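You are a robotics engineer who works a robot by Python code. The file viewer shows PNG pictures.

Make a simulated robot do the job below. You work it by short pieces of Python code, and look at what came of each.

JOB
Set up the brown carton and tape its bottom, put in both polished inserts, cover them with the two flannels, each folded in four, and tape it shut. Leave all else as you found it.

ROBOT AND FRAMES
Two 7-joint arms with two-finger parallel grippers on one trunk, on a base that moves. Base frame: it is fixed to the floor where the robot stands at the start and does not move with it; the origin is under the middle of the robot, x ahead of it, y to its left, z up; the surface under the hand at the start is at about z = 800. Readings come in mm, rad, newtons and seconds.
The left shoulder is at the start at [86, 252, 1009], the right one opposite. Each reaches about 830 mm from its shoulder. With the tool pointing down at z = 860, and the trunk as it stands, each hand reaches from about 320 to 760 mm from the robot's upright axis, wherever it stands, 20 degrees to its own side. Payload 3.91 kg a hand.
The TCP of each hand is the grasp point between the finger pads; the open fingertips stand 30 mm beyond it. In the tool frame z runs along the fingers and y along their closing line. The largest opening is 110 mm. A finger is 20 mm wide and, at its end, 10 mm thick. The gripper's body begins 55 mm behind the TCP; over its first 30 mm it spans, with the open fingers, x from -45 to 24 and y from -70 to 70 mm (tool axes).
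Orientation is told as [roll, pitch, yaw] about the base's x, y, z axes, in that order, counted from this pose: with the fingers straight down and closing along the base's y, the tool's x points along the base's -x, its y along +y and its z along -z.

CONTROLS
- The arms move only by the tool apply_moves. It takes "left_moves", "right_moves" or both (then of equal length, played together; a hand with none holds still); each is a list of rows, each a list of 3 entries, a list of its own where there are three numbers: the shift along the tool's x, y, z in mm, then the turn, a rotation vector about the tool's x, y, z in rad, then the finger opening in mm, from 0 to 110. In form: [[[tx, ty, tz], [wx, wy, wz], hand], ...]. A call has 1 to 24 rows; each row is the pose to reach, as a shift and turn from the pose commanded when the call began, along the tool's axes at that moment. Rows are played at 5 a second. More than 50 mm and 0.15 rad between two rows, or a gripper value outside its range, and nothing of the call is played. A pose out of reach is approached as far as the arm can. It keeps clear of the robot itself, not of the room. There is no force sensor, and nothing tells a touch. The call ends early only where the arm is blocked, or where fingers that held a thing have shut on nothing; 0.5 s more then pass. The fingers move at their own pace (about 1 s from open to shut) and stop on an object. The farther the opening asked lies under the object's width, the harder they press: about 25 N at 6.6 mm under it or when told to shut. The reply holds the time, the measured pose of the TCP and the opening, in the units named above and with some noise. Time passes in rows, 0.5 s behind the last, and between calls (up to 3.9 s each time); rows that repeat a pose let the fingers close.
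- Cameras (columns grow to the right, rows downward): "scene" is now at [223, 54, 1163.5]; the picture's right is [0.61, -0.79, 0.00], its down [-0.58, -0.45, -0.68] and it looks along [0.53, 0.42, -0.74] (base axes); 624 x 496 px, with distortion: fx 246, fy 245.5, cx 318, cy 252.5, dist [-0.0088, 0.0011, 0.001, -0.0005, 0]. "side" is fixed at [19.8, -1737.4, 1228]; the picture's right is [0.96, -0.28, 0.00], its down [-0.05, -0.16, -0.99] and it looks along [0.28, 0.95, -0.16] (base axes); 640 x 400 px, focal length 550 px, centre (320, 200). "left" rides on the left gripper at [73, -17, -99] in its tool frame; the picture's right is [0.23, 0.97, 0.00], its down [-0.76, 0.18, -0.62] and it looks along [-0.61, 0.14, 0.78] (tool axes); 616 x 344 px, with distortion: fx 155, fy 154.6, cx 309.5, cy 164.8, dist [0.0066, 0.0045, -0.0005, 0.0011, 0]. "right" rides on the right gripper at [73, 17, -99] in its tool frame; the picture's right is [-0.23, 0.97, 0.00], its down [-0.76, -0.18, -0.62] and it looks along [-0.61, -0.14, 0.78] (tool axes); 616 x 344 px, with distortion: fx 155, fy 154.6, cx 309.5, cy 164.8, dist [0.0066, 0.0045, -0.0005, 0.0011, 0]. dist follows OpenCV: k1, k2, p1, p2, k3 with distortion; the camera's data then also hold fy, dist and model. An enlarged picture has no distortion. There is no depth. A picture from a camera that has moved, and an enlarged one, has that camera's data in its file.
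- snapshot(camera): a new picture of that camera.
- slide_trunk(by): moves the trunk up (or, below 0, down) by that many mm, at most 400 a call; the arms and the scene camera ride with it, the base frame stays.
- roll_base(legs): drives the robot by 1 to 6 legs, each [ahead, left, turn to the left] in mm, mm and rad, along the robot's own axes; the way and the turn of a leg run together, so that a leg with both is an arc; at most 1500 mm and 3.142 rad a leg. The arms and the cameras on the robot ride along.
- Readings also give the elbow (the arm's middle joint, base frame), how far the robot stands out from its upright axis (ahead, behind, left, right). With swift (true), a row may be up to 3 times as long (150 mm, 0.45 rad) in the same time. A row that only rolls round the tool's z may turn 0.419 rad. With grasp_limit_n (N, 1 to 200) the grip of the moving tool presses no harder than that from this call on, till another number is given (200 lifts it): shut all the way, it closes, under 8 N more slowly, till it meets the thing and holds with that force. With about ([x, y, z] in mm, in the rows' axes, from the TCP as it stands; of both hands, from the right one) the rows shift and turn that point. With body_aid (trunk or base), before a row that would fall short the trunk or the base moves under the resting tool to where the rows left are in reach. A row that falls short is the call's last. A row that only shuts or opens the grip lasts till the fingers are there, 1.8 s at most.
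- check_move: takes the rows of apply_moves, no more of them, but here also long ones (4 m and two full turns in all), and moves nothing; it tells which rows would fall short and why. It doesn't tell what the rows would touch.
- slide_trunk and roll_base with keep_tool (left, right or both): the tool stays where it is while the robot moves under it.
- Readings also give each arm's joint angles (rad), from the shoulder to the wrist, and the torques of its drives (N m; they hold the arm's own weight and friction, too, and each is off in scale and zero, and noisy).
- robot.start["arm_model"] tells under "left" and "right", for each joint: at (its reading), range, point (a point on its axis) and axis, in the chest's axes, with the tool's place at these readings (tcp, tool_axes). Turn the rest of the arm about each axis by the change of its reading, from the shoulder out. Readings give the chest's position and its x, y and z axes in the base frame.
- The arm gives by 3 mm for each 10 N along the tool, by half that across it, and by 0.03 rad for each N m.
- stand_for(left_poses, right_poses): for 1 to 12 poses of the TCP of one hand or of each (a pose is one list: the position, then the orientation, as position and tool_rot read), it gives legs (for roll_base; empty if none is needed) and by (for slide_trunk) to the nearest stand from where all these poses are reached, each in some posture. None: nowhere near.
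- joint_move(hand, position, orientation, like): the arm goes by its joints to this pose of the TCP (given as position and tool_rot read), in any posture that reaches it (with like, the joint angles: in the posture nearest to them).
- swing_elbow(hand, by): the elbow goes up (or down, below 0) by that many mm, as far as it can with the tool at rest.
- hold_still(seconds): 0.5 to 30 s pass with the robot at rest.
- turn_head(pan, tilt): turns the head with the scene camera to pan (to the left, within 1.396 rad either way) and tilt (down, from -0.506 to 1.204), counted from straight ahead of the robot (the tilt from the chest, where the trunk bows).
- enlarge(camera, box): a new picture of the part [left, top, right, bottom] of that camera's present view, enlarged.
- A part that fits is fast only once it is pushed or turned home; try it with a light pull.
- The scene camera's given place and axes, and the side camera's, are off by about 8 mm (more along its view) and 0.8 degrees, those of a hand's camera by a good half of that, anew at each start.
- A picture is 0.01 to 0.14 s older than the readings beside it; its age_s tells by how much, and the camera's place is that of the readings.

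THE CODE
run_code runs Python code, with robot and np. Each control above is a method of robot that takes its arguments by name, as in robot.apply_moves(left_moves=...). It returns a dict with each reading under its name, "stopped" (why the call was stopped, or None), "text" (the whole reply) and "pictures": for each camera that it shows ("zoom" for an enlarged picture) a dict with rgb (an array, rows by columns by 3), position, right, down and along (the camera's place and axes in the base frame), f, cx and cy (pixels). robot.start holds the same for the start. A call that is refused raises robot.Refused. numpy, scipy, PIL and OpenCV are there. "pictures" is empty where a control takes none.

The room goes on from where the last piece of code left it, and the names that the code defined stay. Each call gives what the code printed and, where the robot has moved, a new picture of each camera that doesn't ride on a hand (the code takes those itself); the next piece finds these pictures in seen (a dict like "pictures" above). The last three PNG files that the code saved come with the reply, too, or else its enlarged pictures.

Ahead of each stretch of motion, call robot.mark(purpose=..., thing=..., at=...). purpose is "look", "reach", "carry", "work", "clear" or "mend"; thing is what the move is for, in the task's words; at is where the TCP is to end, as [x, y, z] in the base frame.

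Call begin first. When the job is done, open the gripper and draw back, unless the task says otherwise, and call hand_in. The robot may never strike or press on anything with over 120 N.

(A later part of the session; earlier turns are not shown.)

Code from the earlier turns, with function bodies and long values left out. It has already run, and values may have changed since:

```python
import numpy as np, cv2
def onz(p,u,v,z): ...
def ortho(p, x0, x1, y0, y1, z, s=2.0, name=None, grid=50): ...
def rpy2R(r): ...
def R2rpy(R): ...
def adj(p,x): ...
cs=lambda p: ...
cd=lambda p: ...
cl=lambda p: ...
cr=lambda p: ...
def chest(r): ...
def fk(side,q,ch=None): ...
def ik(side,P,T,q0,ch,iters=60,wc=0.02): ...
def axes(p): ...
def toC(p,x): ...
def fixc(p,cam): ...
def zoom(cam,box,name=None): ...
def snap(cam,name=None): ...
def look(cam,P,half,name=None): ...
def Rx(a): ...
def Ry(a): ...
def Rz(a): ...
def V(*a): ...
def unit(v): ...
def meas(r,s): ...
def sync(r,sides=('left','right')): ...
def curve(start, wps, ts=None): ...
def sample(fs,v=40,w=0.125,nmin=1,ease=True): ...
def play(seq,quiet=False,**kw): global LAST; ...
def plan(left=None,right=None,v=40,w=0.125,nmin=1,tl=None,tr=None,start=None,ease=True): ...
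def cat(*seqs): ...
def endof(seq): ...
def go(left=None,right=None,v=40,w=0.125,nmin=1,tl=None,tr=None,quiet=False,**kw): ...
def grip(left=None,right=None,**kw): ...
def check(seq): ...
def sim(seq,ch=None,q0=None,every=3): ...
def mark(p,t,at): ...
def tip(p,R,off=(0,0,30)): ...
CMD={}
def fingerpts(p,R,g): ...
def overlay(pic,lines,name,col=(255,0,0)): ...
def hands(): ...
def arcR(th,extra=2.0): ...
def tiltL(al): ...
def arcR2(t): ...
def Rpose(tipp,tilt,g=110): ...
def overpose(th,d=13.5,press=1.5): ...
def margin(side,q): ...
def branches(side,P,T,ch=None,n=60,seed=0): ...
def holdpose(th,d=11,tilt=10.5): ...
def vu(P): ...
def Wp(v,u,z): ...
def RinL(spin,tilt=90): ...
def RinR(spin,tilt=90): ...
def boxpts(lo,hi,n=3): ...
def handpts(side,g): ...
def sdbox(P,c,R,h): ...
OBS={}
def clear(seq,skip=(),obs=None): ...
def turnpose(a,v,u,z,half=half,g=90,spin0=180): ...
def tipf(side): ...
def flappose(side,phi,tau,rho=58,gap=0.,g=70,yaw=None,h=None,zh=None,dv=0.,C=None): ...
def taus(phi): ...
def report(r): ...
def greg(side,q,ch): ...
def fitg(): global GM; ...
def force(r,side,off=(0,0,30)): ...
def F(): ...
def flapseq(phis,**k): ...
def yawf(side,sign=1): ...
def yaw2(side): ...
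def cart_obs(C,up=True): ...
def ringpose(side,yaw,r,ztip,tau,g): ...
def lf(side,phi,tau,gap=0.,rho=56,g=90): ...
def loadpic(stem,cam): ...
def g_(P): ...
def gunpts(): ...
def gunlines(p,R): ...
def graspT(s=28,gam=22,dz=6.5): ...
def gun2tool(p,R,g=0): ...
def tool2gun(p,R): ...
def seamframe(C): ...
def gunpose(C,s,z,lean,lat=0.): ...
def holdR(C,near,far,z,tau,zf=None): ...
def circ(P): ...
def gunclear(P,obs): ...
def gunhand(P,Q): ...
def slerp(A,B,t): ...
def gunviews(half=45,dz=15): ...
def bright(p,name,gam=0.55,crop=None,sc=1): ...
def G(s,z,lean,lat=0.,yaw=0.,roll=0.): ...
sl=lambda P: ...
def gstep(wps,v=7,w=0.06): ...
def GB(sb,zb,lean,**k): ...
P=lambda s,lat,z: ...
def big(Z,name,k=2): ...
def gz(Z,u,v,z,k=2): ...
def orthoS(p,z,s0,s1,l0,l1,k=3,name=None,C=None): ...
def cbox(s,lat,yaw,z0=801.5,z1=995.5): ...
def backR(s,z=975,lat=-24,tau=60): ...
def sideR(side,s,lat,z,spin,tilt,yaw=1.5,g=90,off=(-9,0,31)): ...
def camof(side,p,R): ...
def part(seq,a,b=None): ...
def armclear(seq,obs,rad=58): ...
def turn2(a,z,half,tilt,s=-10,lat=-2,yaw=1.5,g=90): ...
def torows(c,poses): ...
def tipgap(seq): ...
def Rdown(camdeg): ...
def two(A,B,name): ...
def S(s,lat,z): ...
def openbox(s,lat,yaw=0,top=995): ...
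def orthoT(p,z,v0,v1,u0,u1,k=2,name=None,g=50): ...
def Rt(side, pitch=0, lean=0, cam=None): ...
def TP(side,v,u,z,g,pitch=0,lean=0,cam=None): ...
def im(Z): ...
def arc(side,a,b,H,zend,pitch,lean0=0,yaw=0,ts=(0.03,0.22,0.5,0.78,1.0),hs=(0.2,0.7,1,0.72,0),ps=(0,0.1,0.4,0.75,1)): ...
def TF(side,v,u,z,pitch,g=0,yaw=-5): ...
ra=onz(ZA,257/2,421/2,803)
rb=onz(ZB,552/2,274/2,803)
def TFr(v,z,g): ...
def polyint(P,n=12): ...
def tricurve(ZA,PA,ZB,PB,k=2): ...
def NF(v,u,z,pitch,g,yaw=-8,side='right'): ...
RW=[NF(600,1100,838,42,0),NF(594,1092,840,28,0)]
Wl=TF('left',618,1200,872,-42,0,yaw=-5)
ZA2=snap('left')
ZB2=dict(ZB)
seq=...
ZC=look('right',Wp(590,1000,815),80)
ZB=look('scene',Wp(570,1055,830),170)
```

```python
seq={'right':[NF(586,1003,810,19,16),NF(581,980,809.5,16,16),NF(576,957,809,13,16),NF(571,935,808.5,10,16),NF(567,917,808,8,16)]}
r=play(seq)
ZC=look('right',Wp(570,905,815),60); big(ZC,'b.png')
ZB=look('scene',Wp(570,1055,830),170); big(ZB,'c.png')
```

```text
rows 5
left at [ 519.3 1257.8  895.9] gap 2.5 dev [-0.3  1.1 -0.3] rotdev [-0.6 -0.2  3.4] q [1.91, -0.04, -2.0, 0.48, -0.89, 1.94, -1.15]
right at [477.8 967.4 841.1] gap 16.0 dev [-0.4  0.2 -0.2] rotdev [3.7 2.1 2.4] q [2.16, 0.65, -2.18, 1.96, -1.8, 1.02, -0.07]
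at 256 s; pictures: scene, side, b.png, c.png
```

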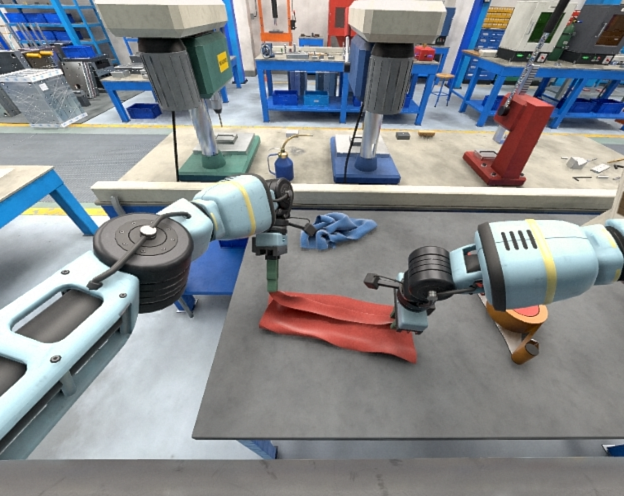

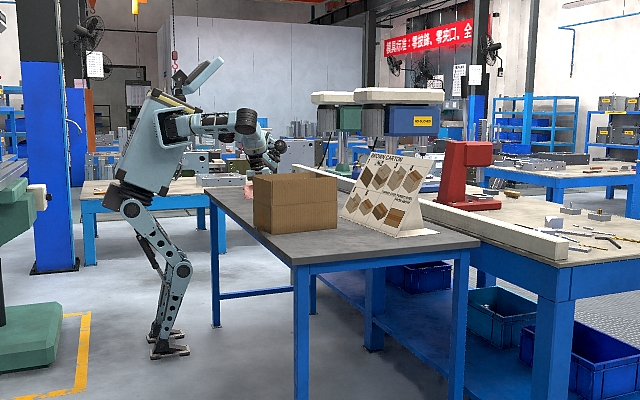

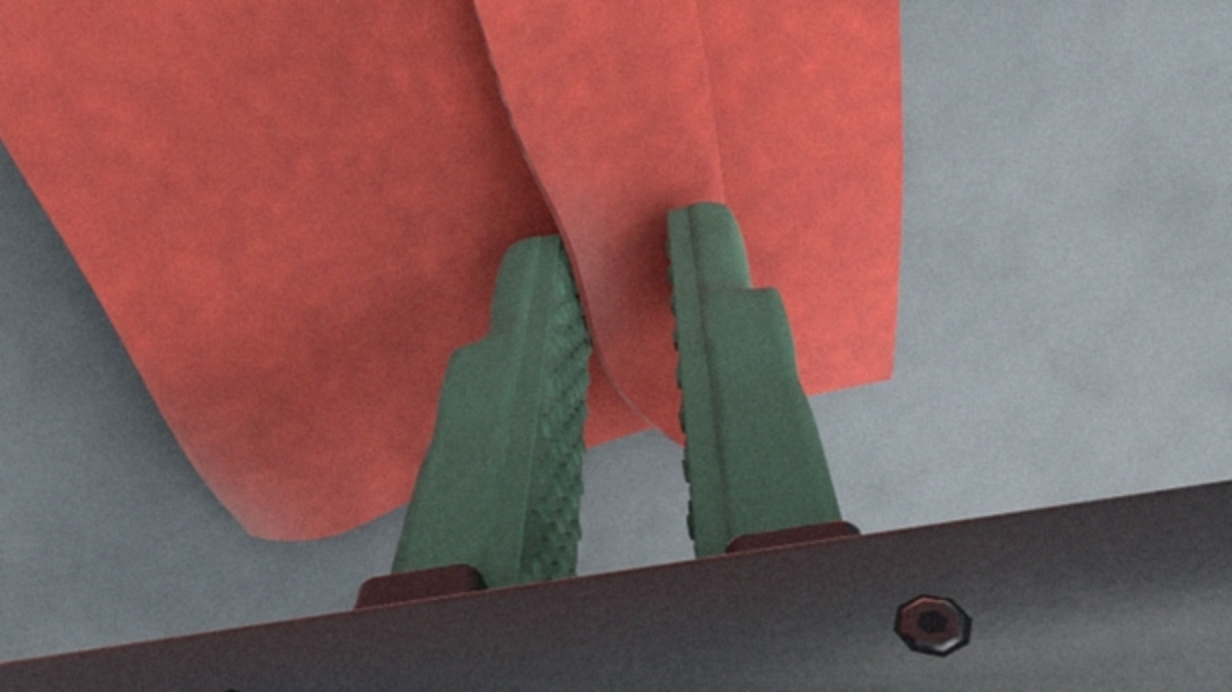

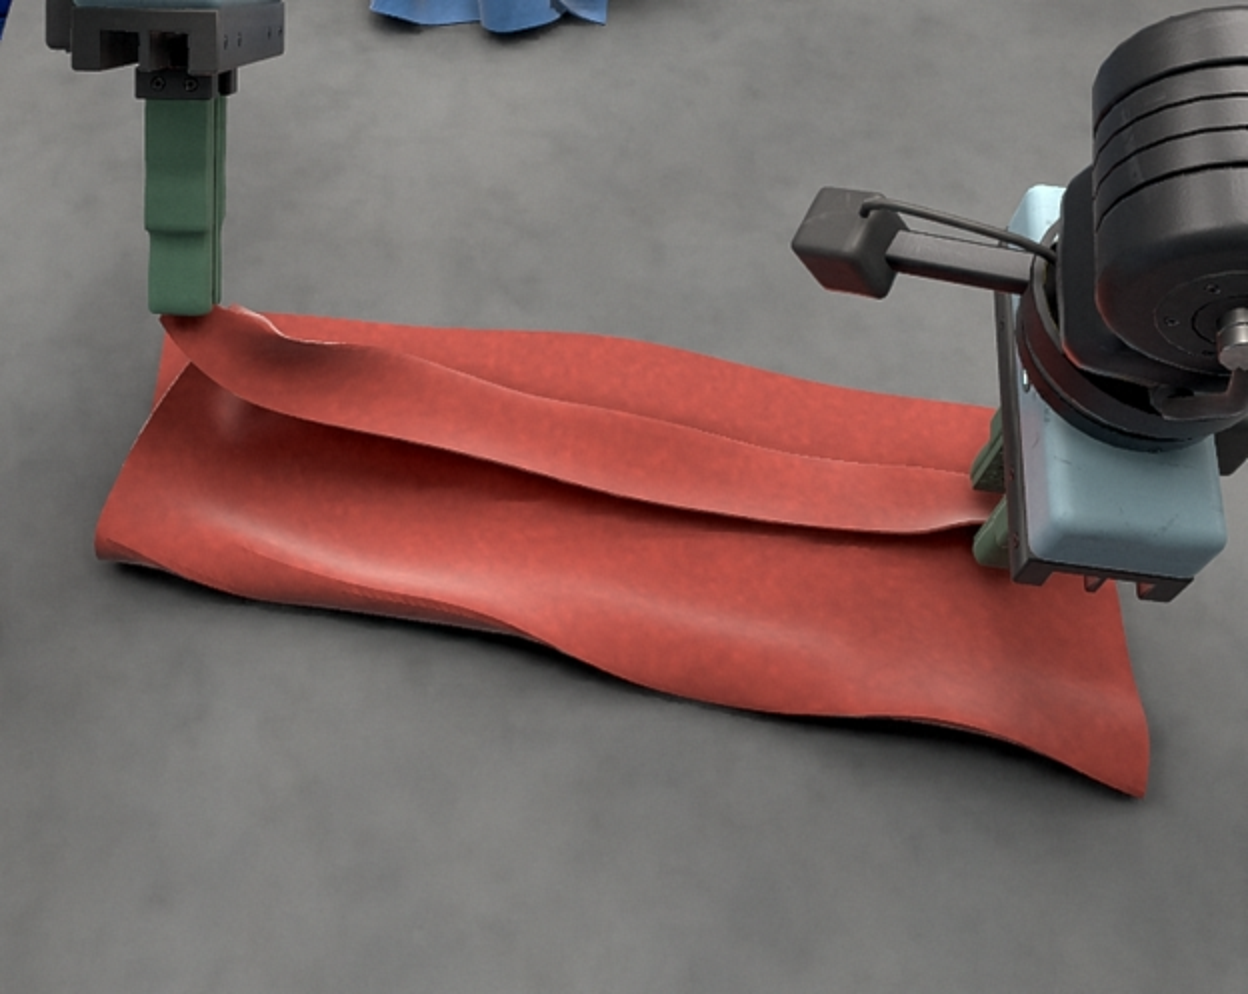

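```python
a=NF(567,905,807.5,6,16)
r=play({'right':[a,[a[0],a[1],0]]},grasp_limit_n=7)
ZC=look('right',Wp(570,905,815),60); big(ZC,'b.png')
```

```text
rows 2
left at [ 519.3 1257.7  896.1] gap 2.5 dev [-0.3  1.  -0.1] rotdev [-0.7  1.8  3.3] q [1.91, -0.04, -2.0, 0.48, -0.89, 1.94, -1.15]
right at [479.8 955.4 841.1] gap 2.0 dev [-0.8  0.1  0.4] rotdev [4.6 4.5 1. ] q [2.17, 0.68, -2.17, 1.93, -1.74, 1.02, -0.15]
at 257 s; pictures: scene, side, b.png
```

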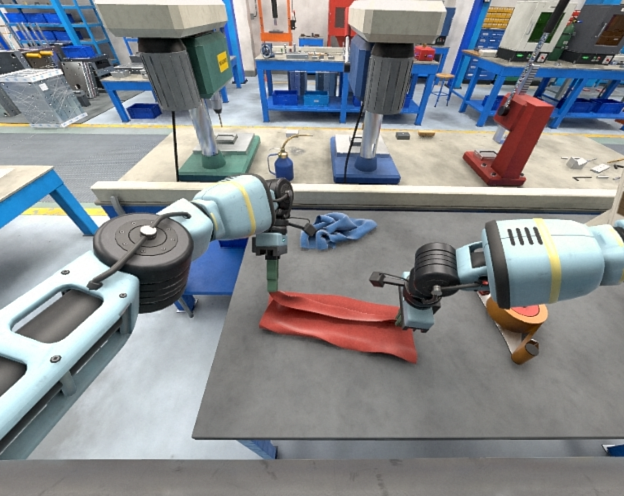

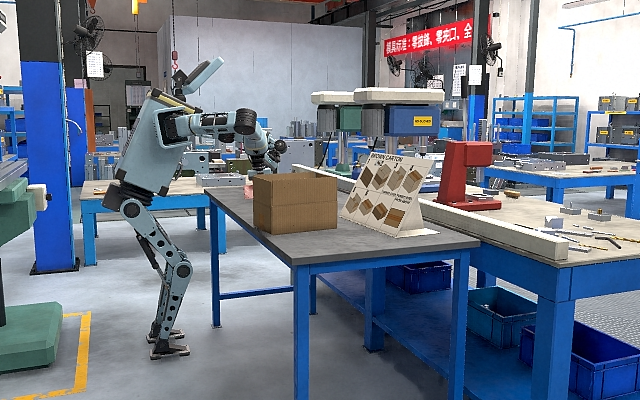

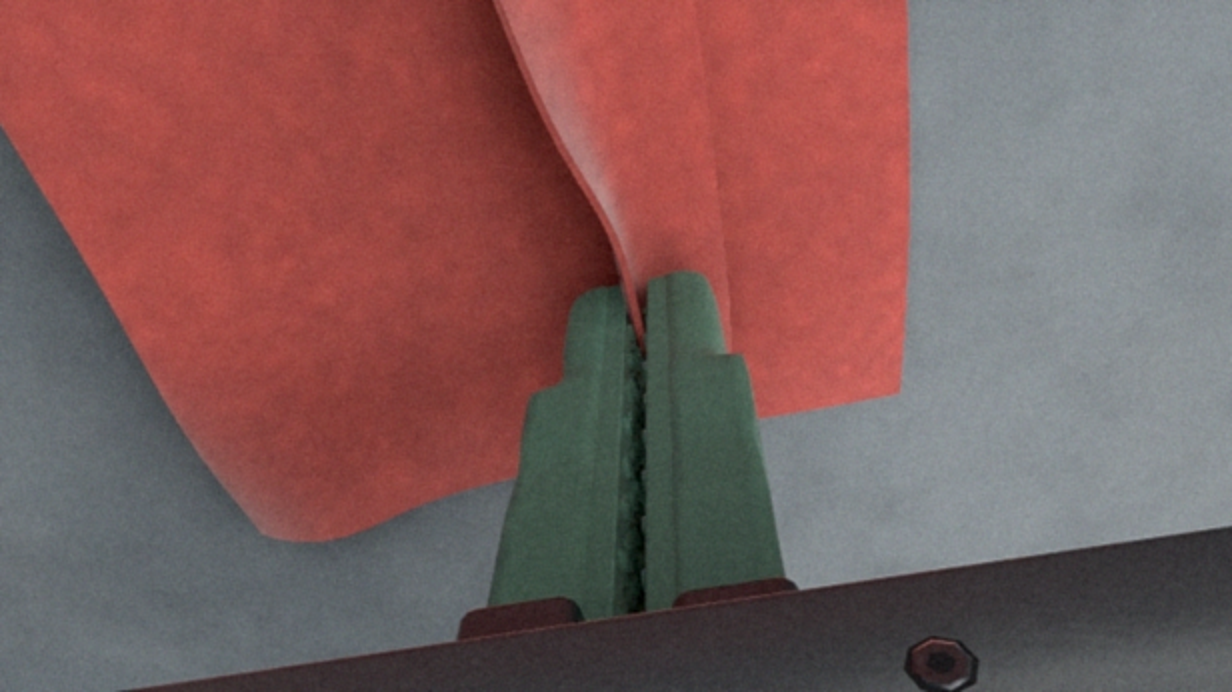

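```python
LW=[TF('left',585,1208,905,-48,0,yaw=-5),TF('left',528,1216,935,-58,0,yaw=-5)]
RW=[TF('right',568,898,850,-15,0,yaw=-6),TF('right',540,886,900,-40,0,yaw=-5),TF('right',500,880,935,-58,0,yaw=-5)]
seq=plan(left=LW,right=RW,v=20,w=0.125); check(seq)
print([round(float(np.linalg.norm((a[0]+a[1][:,2]*32)-(b[0]+b[1][:,2]*32)))) for a,b in zip(seq['left'],seq['right'])])
mark('work','pink flannel: first fold',LW[-1][0])
r=play(seq); F()
ZB=look('scene',Wp(550,1055,850),180); big(ZB,'c.png')
big(look('side',Wp(540,1055,870),80),'b.png')
A=look('left',Wp(520,1190,880),110); B=look('right',Wp(500,900,880),110); two(im(A),im(B),'a.png')
```

```text
left 10 every row is in reach
right 10 every row is in reach
[307, 309, 312, 315, 319, 324, 328, 332, 336, 337]
rows 10
left at [ 433.1 1262.9  953. ] gap 2.2 dev [-1.1 -1.5  0.8] rotdev [-4.7 -5.8  8.2] q [2.01, 0.24, -1.95, 1.08, -0.65, 1.96, -0.82]
right at [439.2 929.5 953.4] gap 2.0 dev [0.  2.2 1.2] rotdev [ 3.9  1.6 -7.7] q [2.09, 0.53, -2.04, 1.35, -0.71, 1.94, -0.73]
F ('left', array([-0.7, -6.1, -1.6])) ('right', array([ 1.9,  6.5, -0.3]))
at 260 s; pictures: scene, side, c.png, b.png, a.png
```

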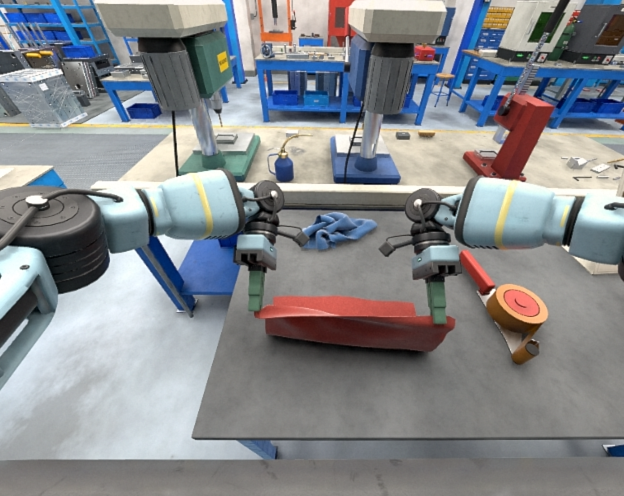

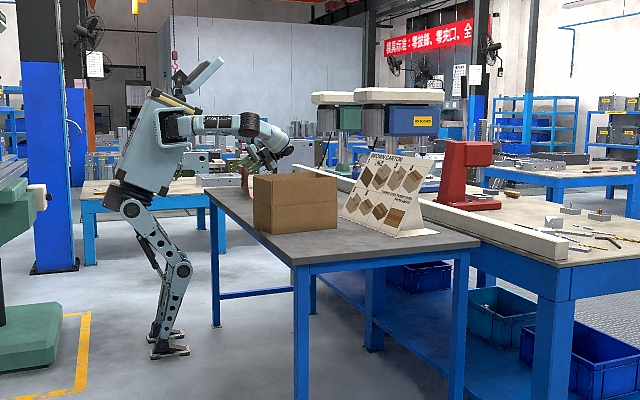

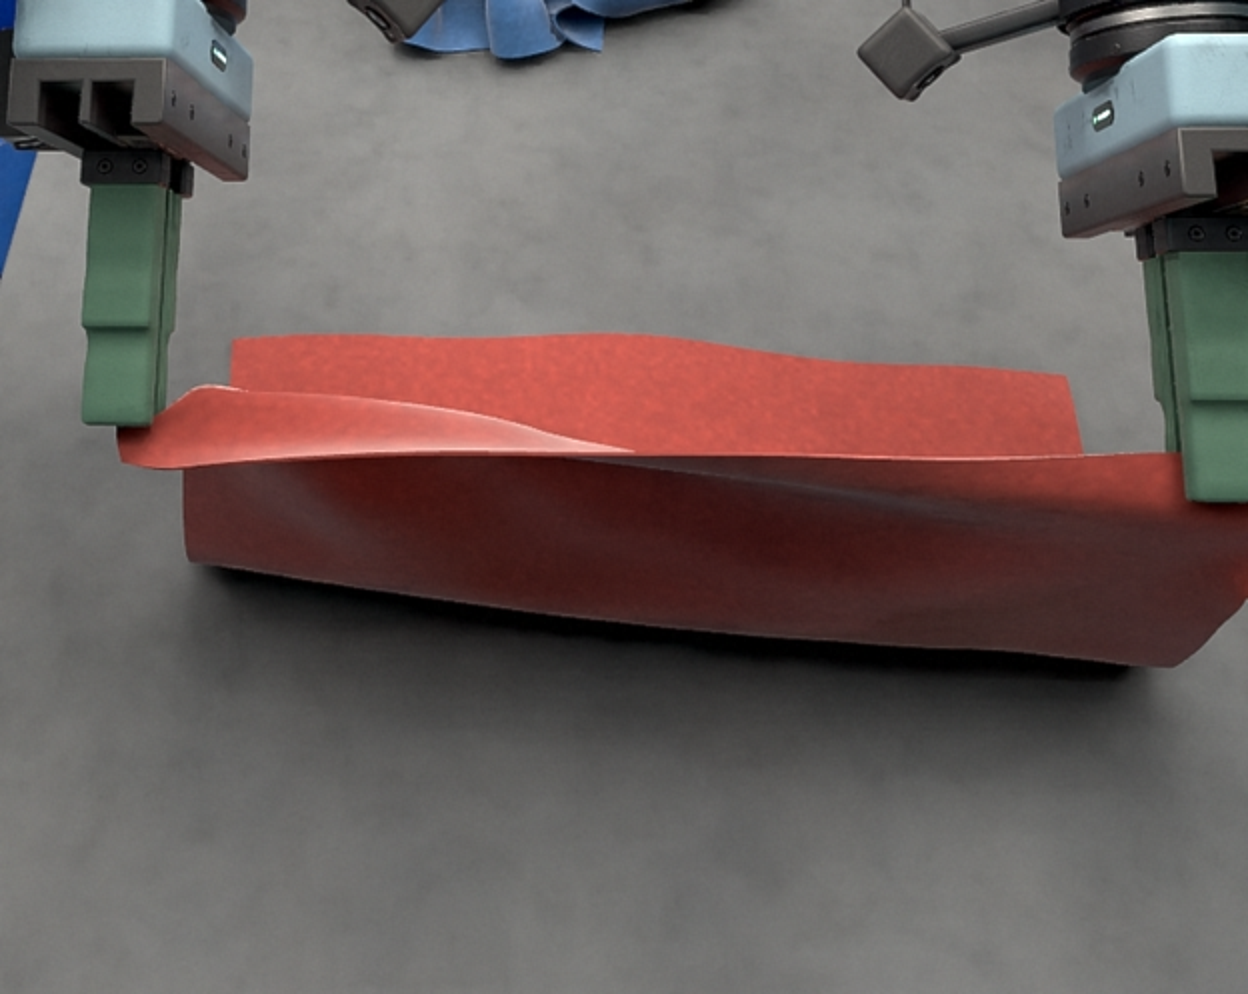

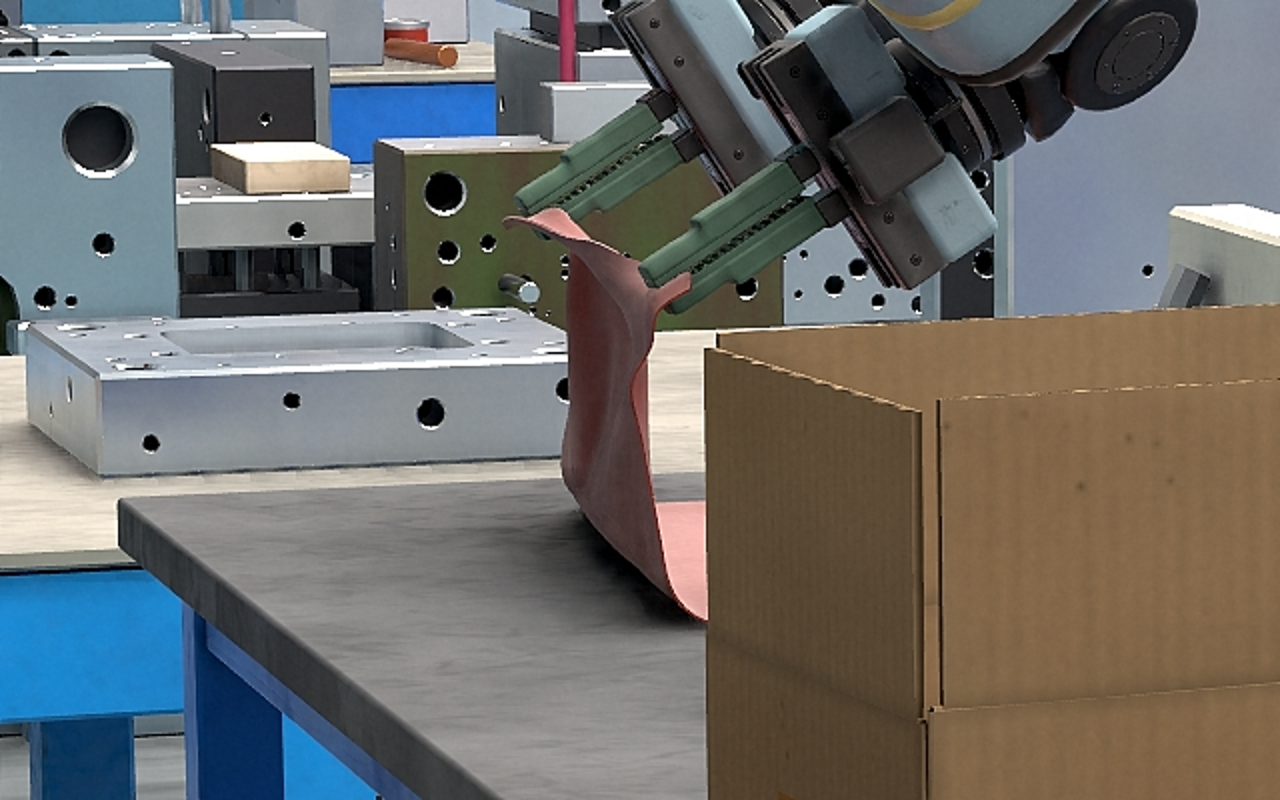

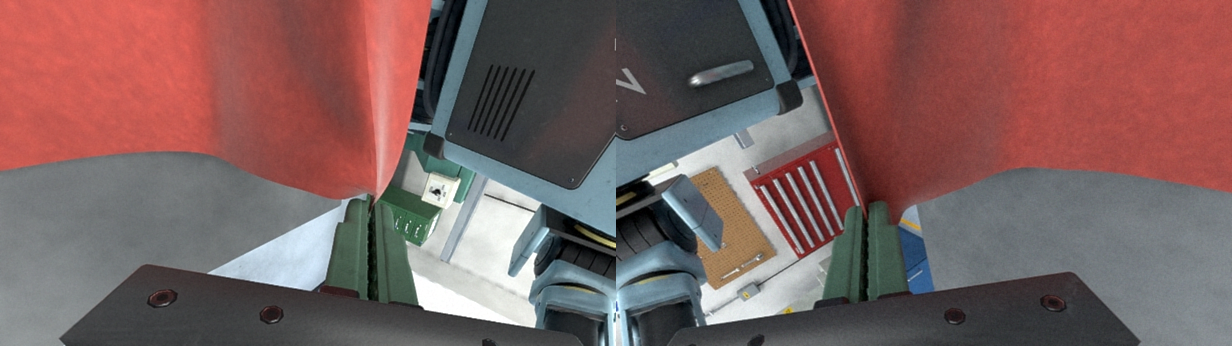

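```python
ZB2=dict(ZB); ZB2['position']=np.array(ZB['position'])+(ra-rb)
print([np.round(vu(onz(ZB2,b[0]/2,b[1]/2,803))) for b in [(232,342),(620,334),(1067,377)]])
LW=[TF('left',503,1218,908,-56,0,yaw=-5)]; RW=[TF('right',476,894,911,-56,0,yaw=-5)]
r=go(left=LW,right=RW,v=16); F()
ZB=look('scene',Wp(550,1055,850),180); big(ZB,'c.png')
big(look('side',Wp(540,1055,870),80),'b.png')
```

```text
[array([ 651., 1210.,  803.]), array([ 655., 1041.,  803.]), array([634., 850., 803.])]
rows 4
left at [ 408.3 1264.5  926. ] gap 2.2 dev [-0.3  0.6 -0.2] rotdev [-0.6 -1.6  1.5] q [2.0, 0.3, -1.96, 1.23, -0.7, 1.84, -0.79]
right at [412.6 938.9 929.1] gap 2.0 dev [-0.7  0.1 -0.1] rotdev [-0.9  5.3 -0.4] q [2.08, 0.55, -2.07, 1.47, -0.73, 1.82, -0.69]
F ('left', array([-0.2, -0.6, -0.9])) ('right', array([2.1, 0.6, 0.5]))
at 261 s; pictures: scene, side, c.png, b.png
```

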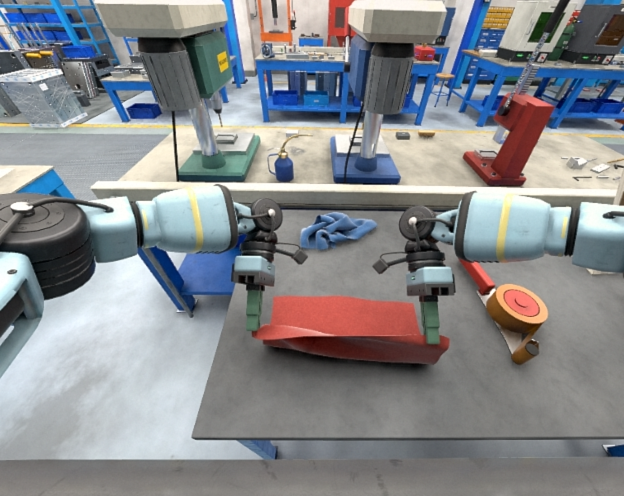

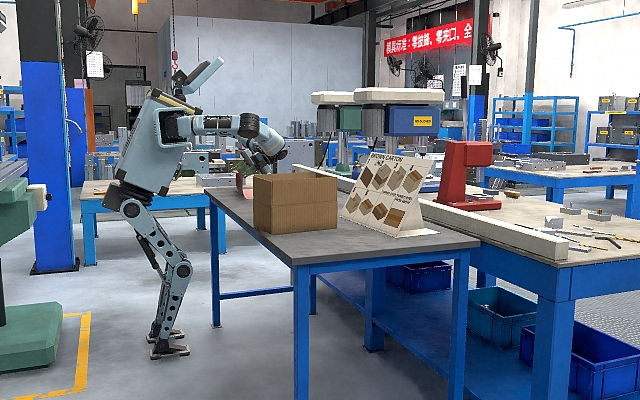

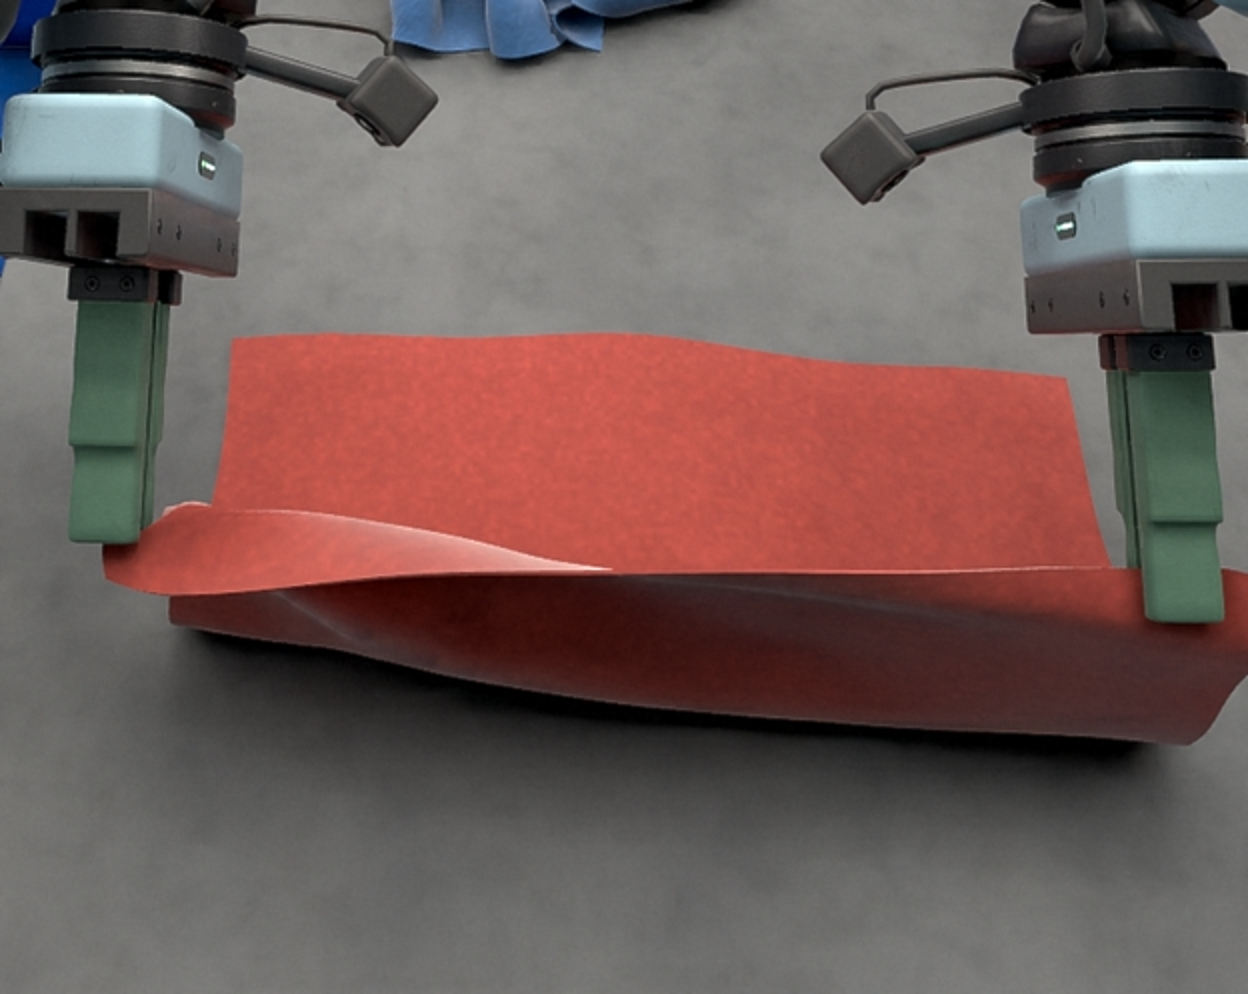

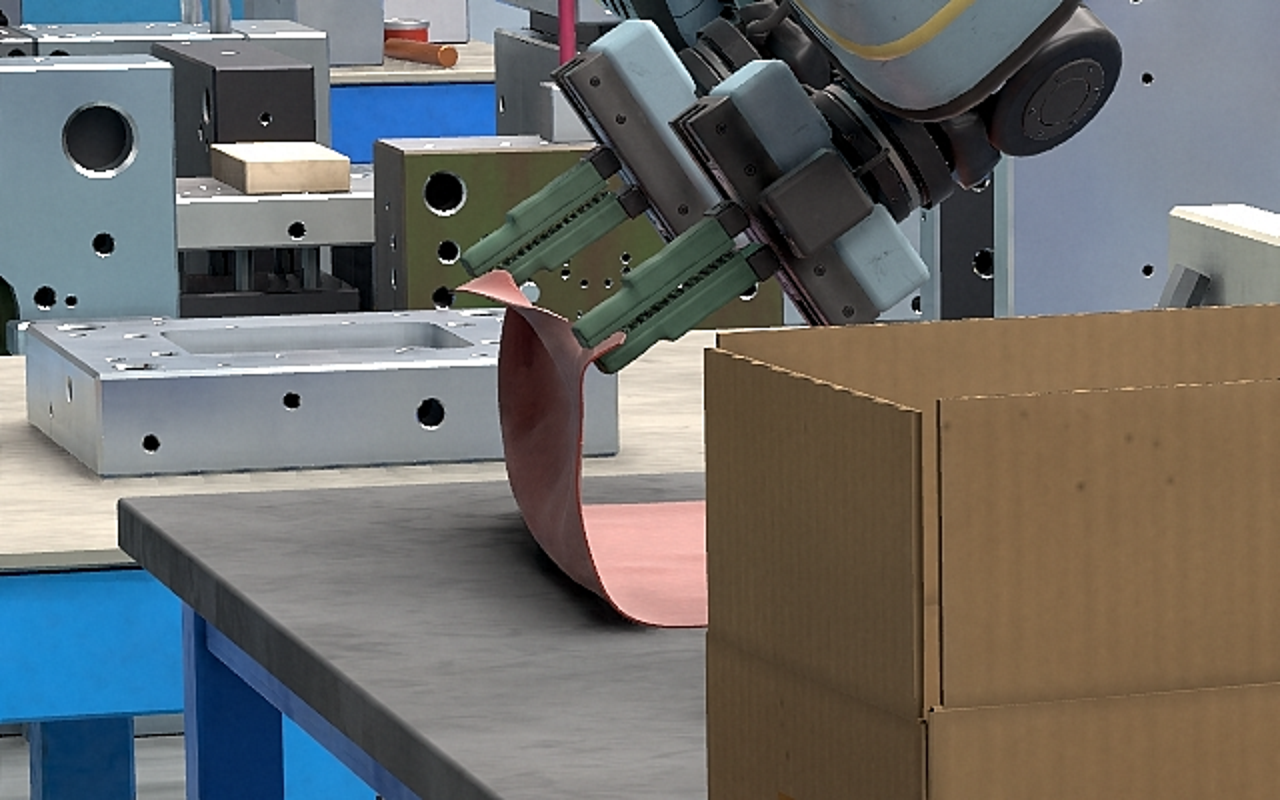

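```python
LW=[TF('left',545,1212,900,-52,0,yaw=-4),TF('left',595,1206,865,-42,0,yaw=-3),TF('left',628,1203,826,-33,0,yaw=-3)]
RW=[TF('right',525,888,908,-52,0,yaw=-4),TF('right',583,882,872,-45,0,yaw=-3),TF('right',620,880,824,-40,0,yaw=-3)]
seq=plan(left=LW,right=RW,v=20); check(seq)
r=play(seq); F()
ZB=look('scene',Wp(570,1040,815),180); big(ZB,'c.png'); orthoT(ZB,805,450,720,820,1260,2,'b.png')
A=look('left',Wp(600,1190,815),90); B=look('right',Wp(590,890,815),90); two(im(A),im(B),'a.png')
```

```text
left 10 every row is in reach
right 10 every row is in reach
rows 10
left at [ 525.2 1261.   853. ] gap 2.2 dev [-0.   0.7 -0.3] rotdev [ 0.7 -3.3  2.5] q [1.9, 0.05, -1.99, 0.68, -0.98, 1.7, -1.05]
right at [551.8 938.3 849. ] gap 2.0 dev [-0.2 -0.   0.1] rotdev [ 0.3  6.6 -4. ] q [1.88, 0.24, -2.03, 0.67, -0.99, 1.84, -1.15]
F ('left', array([-0.6,  0.6, -1.3])) ('right', array([-0.5, -1. , -0.8]))
at 264 s; pictures: scene, side, c.png, b.png, a.png
```

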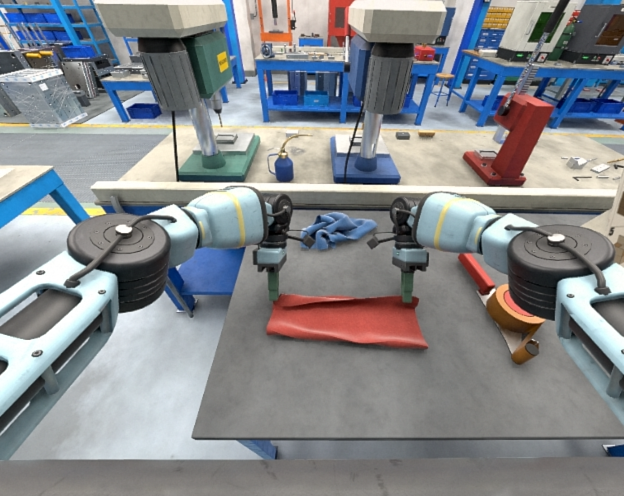

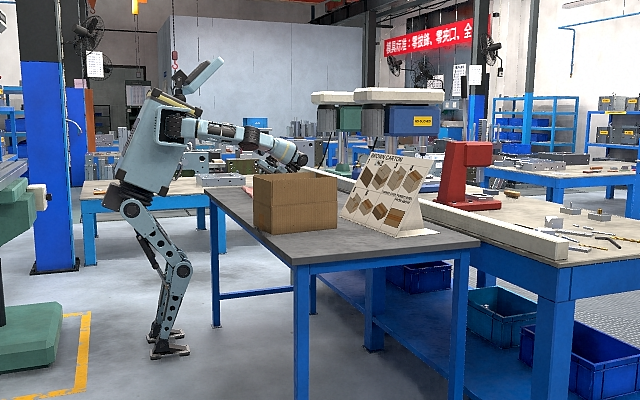

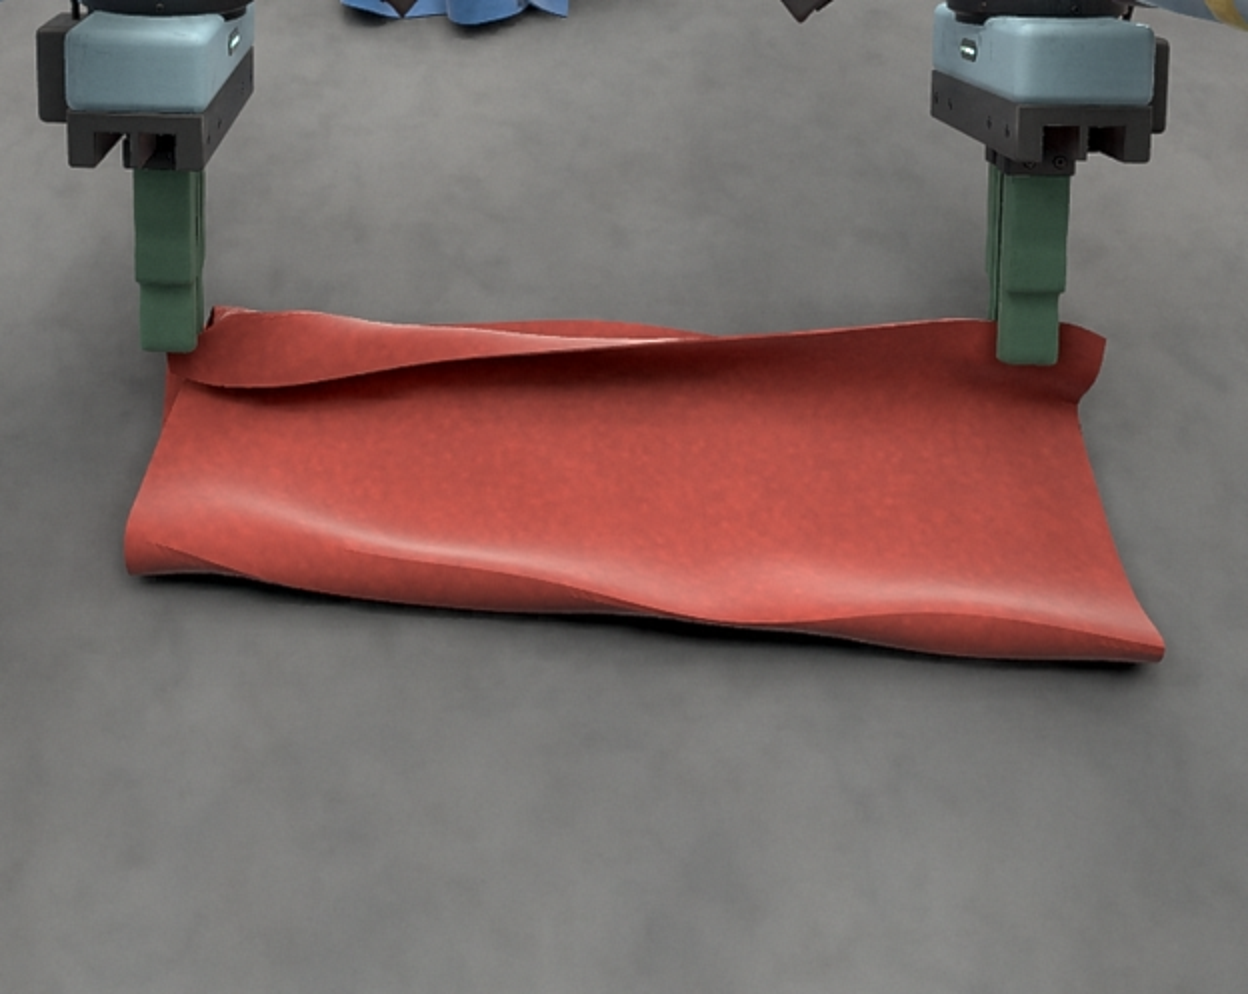

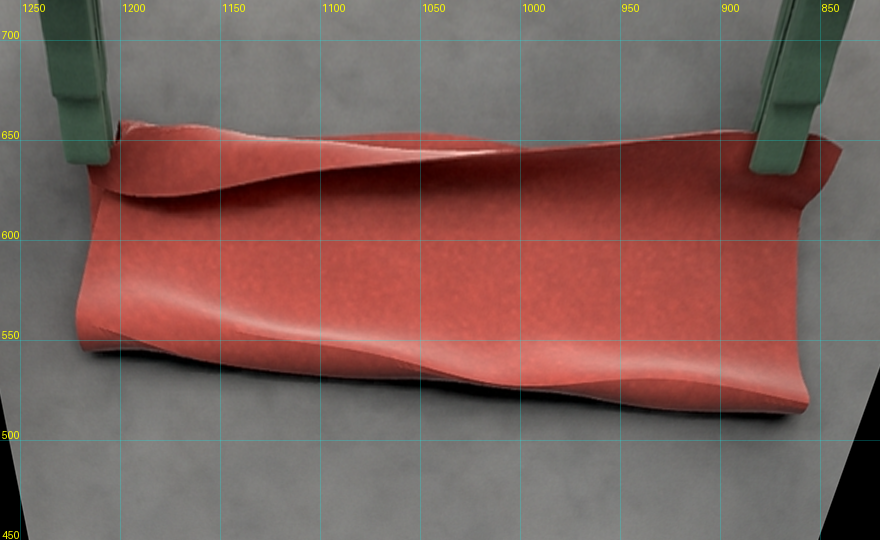

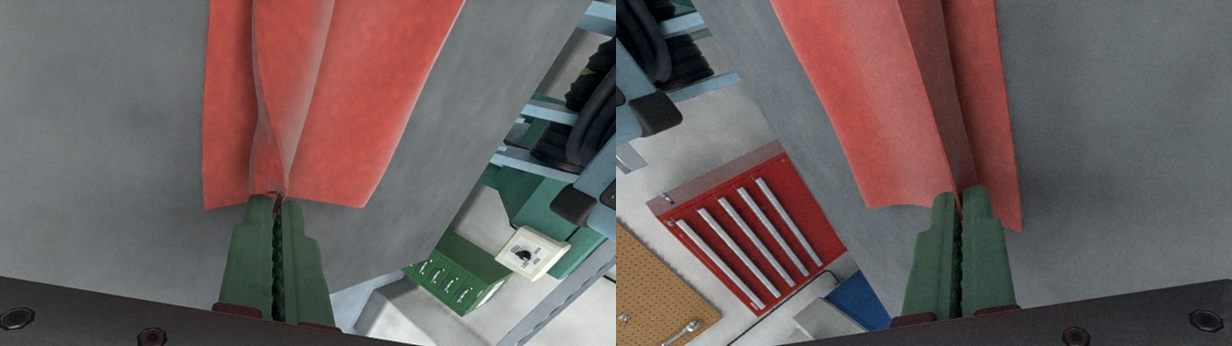

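```python
import inspect
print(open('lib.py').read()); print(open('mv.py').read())
sc=snap('scene'); l=snap('left'); r_=snap('right')
big(sc,'a.png',2); two(im(l),im(r_),'b.png')
orthoT(sc,803,380,1050,750,1340,k=1.5,name='c.png')
print(CMD)
```

```text
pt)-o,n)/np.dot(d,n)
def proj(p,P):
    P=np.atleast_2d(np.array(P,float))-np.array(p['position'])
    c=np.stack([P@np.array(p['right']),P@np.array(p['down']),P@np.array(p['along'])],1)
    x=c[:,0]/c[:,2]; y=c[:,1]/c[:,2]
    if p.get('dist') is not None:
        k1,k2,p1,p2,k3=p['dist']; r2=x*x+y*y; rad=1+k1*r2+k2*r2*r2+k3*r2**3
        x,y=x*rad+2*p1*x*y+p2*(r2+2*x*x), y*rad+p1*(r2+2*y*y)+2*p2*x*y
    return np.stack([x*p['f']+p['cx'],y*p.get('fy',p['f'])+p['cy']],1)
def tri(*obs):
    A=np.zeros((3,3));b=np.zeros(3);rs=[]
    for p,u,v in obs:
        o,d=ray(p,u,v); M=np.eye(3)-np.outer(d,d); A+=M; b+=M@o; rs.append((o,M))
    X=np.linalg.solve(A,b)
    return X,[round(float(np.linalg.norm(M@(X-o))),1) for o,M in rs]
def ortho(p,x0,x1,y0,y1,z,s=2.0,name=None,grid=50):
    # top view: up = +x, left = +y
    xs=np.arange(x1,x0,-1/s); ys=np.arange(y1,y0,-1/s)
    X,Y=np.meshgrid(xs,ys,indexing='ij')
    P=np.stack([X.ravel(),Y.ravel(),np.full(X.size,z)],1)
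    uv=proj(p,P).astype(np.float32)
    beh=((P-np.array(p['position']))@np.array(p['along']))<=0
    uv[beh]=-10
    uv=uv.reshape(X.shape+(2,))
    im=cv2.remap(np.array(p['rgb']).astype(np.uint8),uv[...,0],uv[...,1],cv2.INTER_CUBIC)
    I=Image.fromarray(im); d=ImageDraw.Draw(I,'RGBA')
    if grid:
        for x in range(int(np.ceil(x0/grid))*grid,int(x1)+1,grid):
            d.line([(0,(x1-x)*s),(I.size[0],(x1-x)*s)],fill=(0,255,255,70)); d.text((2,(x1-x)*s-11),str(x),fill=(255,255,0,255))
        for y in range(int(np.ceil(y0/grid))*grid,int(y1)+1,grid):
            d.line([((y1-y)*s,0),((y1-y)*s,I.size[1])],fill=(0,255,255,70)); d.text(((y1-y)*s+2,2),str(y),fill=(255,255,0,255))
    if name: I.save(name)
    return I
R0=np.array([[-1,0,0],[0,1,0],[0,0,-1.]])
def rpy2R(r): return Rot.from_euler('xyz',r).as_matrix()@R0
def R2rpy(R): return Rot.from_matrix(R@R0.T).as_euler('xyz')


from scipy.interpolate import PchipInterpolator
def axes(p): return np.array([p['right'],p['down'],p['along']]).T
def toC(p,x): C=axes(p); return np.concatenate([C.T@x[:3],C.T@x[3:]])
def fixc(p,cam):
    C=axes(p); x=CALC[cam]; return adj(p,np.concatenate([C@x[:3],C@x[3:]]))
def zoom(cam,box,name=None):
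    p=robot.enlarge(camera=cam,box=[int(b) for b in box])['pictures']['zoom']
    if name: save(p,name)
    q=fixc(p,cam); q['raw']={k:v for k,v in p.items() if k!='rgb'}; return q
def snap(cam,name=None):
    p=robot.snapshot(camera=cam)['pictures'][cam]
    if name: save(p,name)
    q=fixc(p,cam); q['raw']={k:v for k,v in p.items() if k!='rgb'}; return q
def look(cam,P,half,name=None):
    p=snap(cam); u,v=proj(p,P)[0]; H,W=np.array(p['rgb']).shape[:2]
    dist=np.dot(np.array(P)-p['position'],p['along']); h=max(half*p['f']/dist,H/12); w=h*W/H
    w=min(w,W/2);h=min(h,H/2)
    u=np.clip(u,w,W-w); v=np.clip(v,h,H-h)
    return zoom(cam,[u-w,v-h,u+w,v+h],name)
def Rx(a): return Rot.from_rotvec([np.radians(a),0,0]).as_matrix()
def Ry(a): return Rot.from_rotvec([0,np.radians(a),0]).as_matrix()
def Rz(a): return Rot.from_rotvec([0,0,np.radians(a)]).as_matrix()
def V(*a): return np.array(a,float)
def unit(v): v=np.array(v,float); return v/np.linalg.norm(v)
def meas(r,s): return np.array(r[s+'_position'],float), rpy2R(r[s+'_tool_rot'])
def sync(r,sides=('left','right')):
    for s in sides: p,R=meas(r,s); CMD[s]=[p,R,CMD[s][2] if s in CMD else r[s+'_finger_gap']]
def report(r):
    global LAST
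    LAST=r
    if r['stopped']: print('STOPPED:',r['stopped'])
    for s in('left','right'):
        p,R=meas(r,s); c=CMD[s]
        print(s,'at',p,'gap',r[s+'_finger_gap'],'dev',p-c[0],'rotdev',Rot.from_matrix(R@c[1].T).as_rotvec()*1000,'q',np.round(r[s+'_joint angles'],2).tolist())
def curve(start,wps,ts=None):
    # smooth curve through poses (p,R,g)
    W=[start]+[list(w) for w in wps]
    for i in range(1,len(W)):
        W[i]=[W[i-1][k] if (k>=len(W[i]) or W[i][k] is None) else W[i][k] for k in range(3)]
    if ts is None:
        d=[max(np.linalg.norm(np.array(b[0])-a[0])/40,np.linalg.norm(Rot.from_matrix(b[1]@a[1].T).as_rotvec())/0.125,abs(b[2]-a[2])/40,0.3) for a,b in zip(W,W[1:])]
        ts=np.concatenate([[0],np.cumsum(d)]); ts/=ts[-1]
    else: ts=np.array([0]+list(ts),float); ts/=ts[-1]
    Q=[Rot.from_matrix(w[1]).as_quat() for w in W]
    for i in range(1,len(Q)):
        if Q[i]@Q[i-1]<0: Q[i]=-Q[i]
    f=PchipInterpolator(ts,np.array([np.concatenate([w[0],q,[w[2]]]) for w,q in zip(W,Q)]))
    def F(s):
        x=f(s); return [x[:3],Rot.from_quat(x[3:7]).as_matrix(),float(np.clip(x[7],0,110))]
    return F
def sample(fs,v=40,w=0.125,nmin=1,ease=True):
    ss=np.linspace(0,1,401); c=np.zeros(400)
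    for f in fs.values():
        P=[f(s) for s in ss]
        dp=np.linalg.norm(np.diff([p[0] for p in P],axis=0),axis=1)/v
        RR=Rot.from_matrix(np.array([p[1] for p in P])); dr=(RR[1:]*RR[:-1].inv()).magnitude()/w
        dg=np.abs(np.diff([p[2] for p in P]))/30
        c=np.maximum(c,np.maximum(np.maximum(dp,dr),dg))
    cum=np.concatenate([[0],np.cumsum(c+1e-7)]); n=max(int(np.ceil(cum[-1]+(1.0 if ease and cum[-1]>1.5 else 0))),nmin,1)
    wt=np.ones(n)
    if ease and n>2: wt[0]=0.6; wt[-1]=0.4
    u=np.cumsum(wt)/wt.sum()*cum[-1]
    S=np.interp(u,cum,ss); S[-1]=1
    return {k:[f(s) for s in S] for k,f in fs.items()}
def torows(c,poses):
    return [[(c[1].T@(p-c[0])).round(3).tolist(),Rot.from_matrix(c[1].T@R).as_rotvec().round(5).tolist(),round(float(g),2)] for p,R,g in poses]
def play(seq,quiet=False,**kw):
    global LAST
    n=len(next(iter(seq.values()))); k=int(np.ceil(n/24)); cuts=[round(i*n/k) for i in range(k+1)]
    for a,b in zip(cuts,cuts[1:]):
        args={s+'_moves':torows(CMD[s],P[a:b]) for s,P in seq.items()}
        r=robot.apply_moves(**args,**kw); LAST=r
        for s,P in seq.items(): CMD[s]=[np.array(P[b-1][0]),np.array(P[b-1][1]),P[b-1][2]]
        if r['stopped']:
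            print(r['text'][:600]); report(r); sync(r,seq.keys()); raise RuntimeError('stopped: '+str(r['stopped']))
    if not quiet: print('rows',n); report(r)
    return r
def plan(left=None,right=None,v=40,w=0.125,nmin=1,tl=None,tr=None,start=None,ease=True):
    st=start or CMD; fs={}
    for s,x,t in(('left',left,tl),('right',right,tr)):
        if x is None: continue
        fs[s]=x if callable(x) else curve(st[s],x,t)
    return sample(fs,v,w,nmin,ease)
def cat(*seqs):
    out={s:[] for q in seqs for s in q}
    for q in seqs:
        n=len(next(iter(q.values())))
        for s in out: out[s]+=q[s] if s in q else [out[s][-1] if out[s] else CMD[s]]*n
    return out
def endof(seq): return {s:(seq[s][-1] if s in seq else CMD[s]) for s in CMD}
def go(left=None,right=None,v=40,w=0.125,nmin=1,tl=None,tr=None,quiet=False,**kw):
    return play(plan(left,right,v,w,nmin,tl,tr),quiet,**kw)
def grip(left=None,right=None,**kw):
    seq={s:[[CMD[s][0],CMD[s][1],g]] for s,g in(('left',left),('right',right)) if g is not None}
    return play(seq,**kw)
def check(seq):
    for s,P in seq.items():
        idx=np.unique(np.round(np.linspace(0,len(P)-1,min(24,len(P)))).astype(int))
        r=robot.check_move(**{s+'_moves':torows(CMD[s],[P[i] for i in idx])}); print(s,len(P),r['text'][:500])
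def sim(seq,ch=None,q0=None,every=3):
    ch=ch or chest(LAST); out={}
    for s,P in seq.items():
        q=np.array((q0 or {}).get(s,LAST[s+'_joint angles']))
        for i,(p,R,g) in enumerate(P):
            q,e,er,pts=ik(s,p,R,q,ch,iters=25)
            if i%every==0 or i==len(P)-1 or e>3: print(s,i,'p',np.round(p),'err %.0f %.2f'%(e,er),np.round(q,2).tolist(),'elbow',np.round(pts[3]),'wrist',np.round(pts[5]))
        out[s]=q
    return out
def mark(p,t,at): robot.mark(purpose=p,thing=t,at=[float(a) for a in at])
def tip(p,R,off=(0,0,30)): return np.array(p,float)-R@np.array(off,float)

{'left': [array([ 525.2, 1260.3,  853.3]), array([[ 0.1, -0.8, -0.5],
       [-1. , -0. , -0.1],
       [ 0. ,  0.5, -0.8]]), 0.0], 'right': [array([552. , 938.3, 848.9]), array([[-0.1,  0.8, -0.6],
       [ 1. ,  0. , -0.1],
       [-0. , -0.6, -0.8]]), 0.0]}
at 264 s; pictures: a.png, b.png, c.png
```

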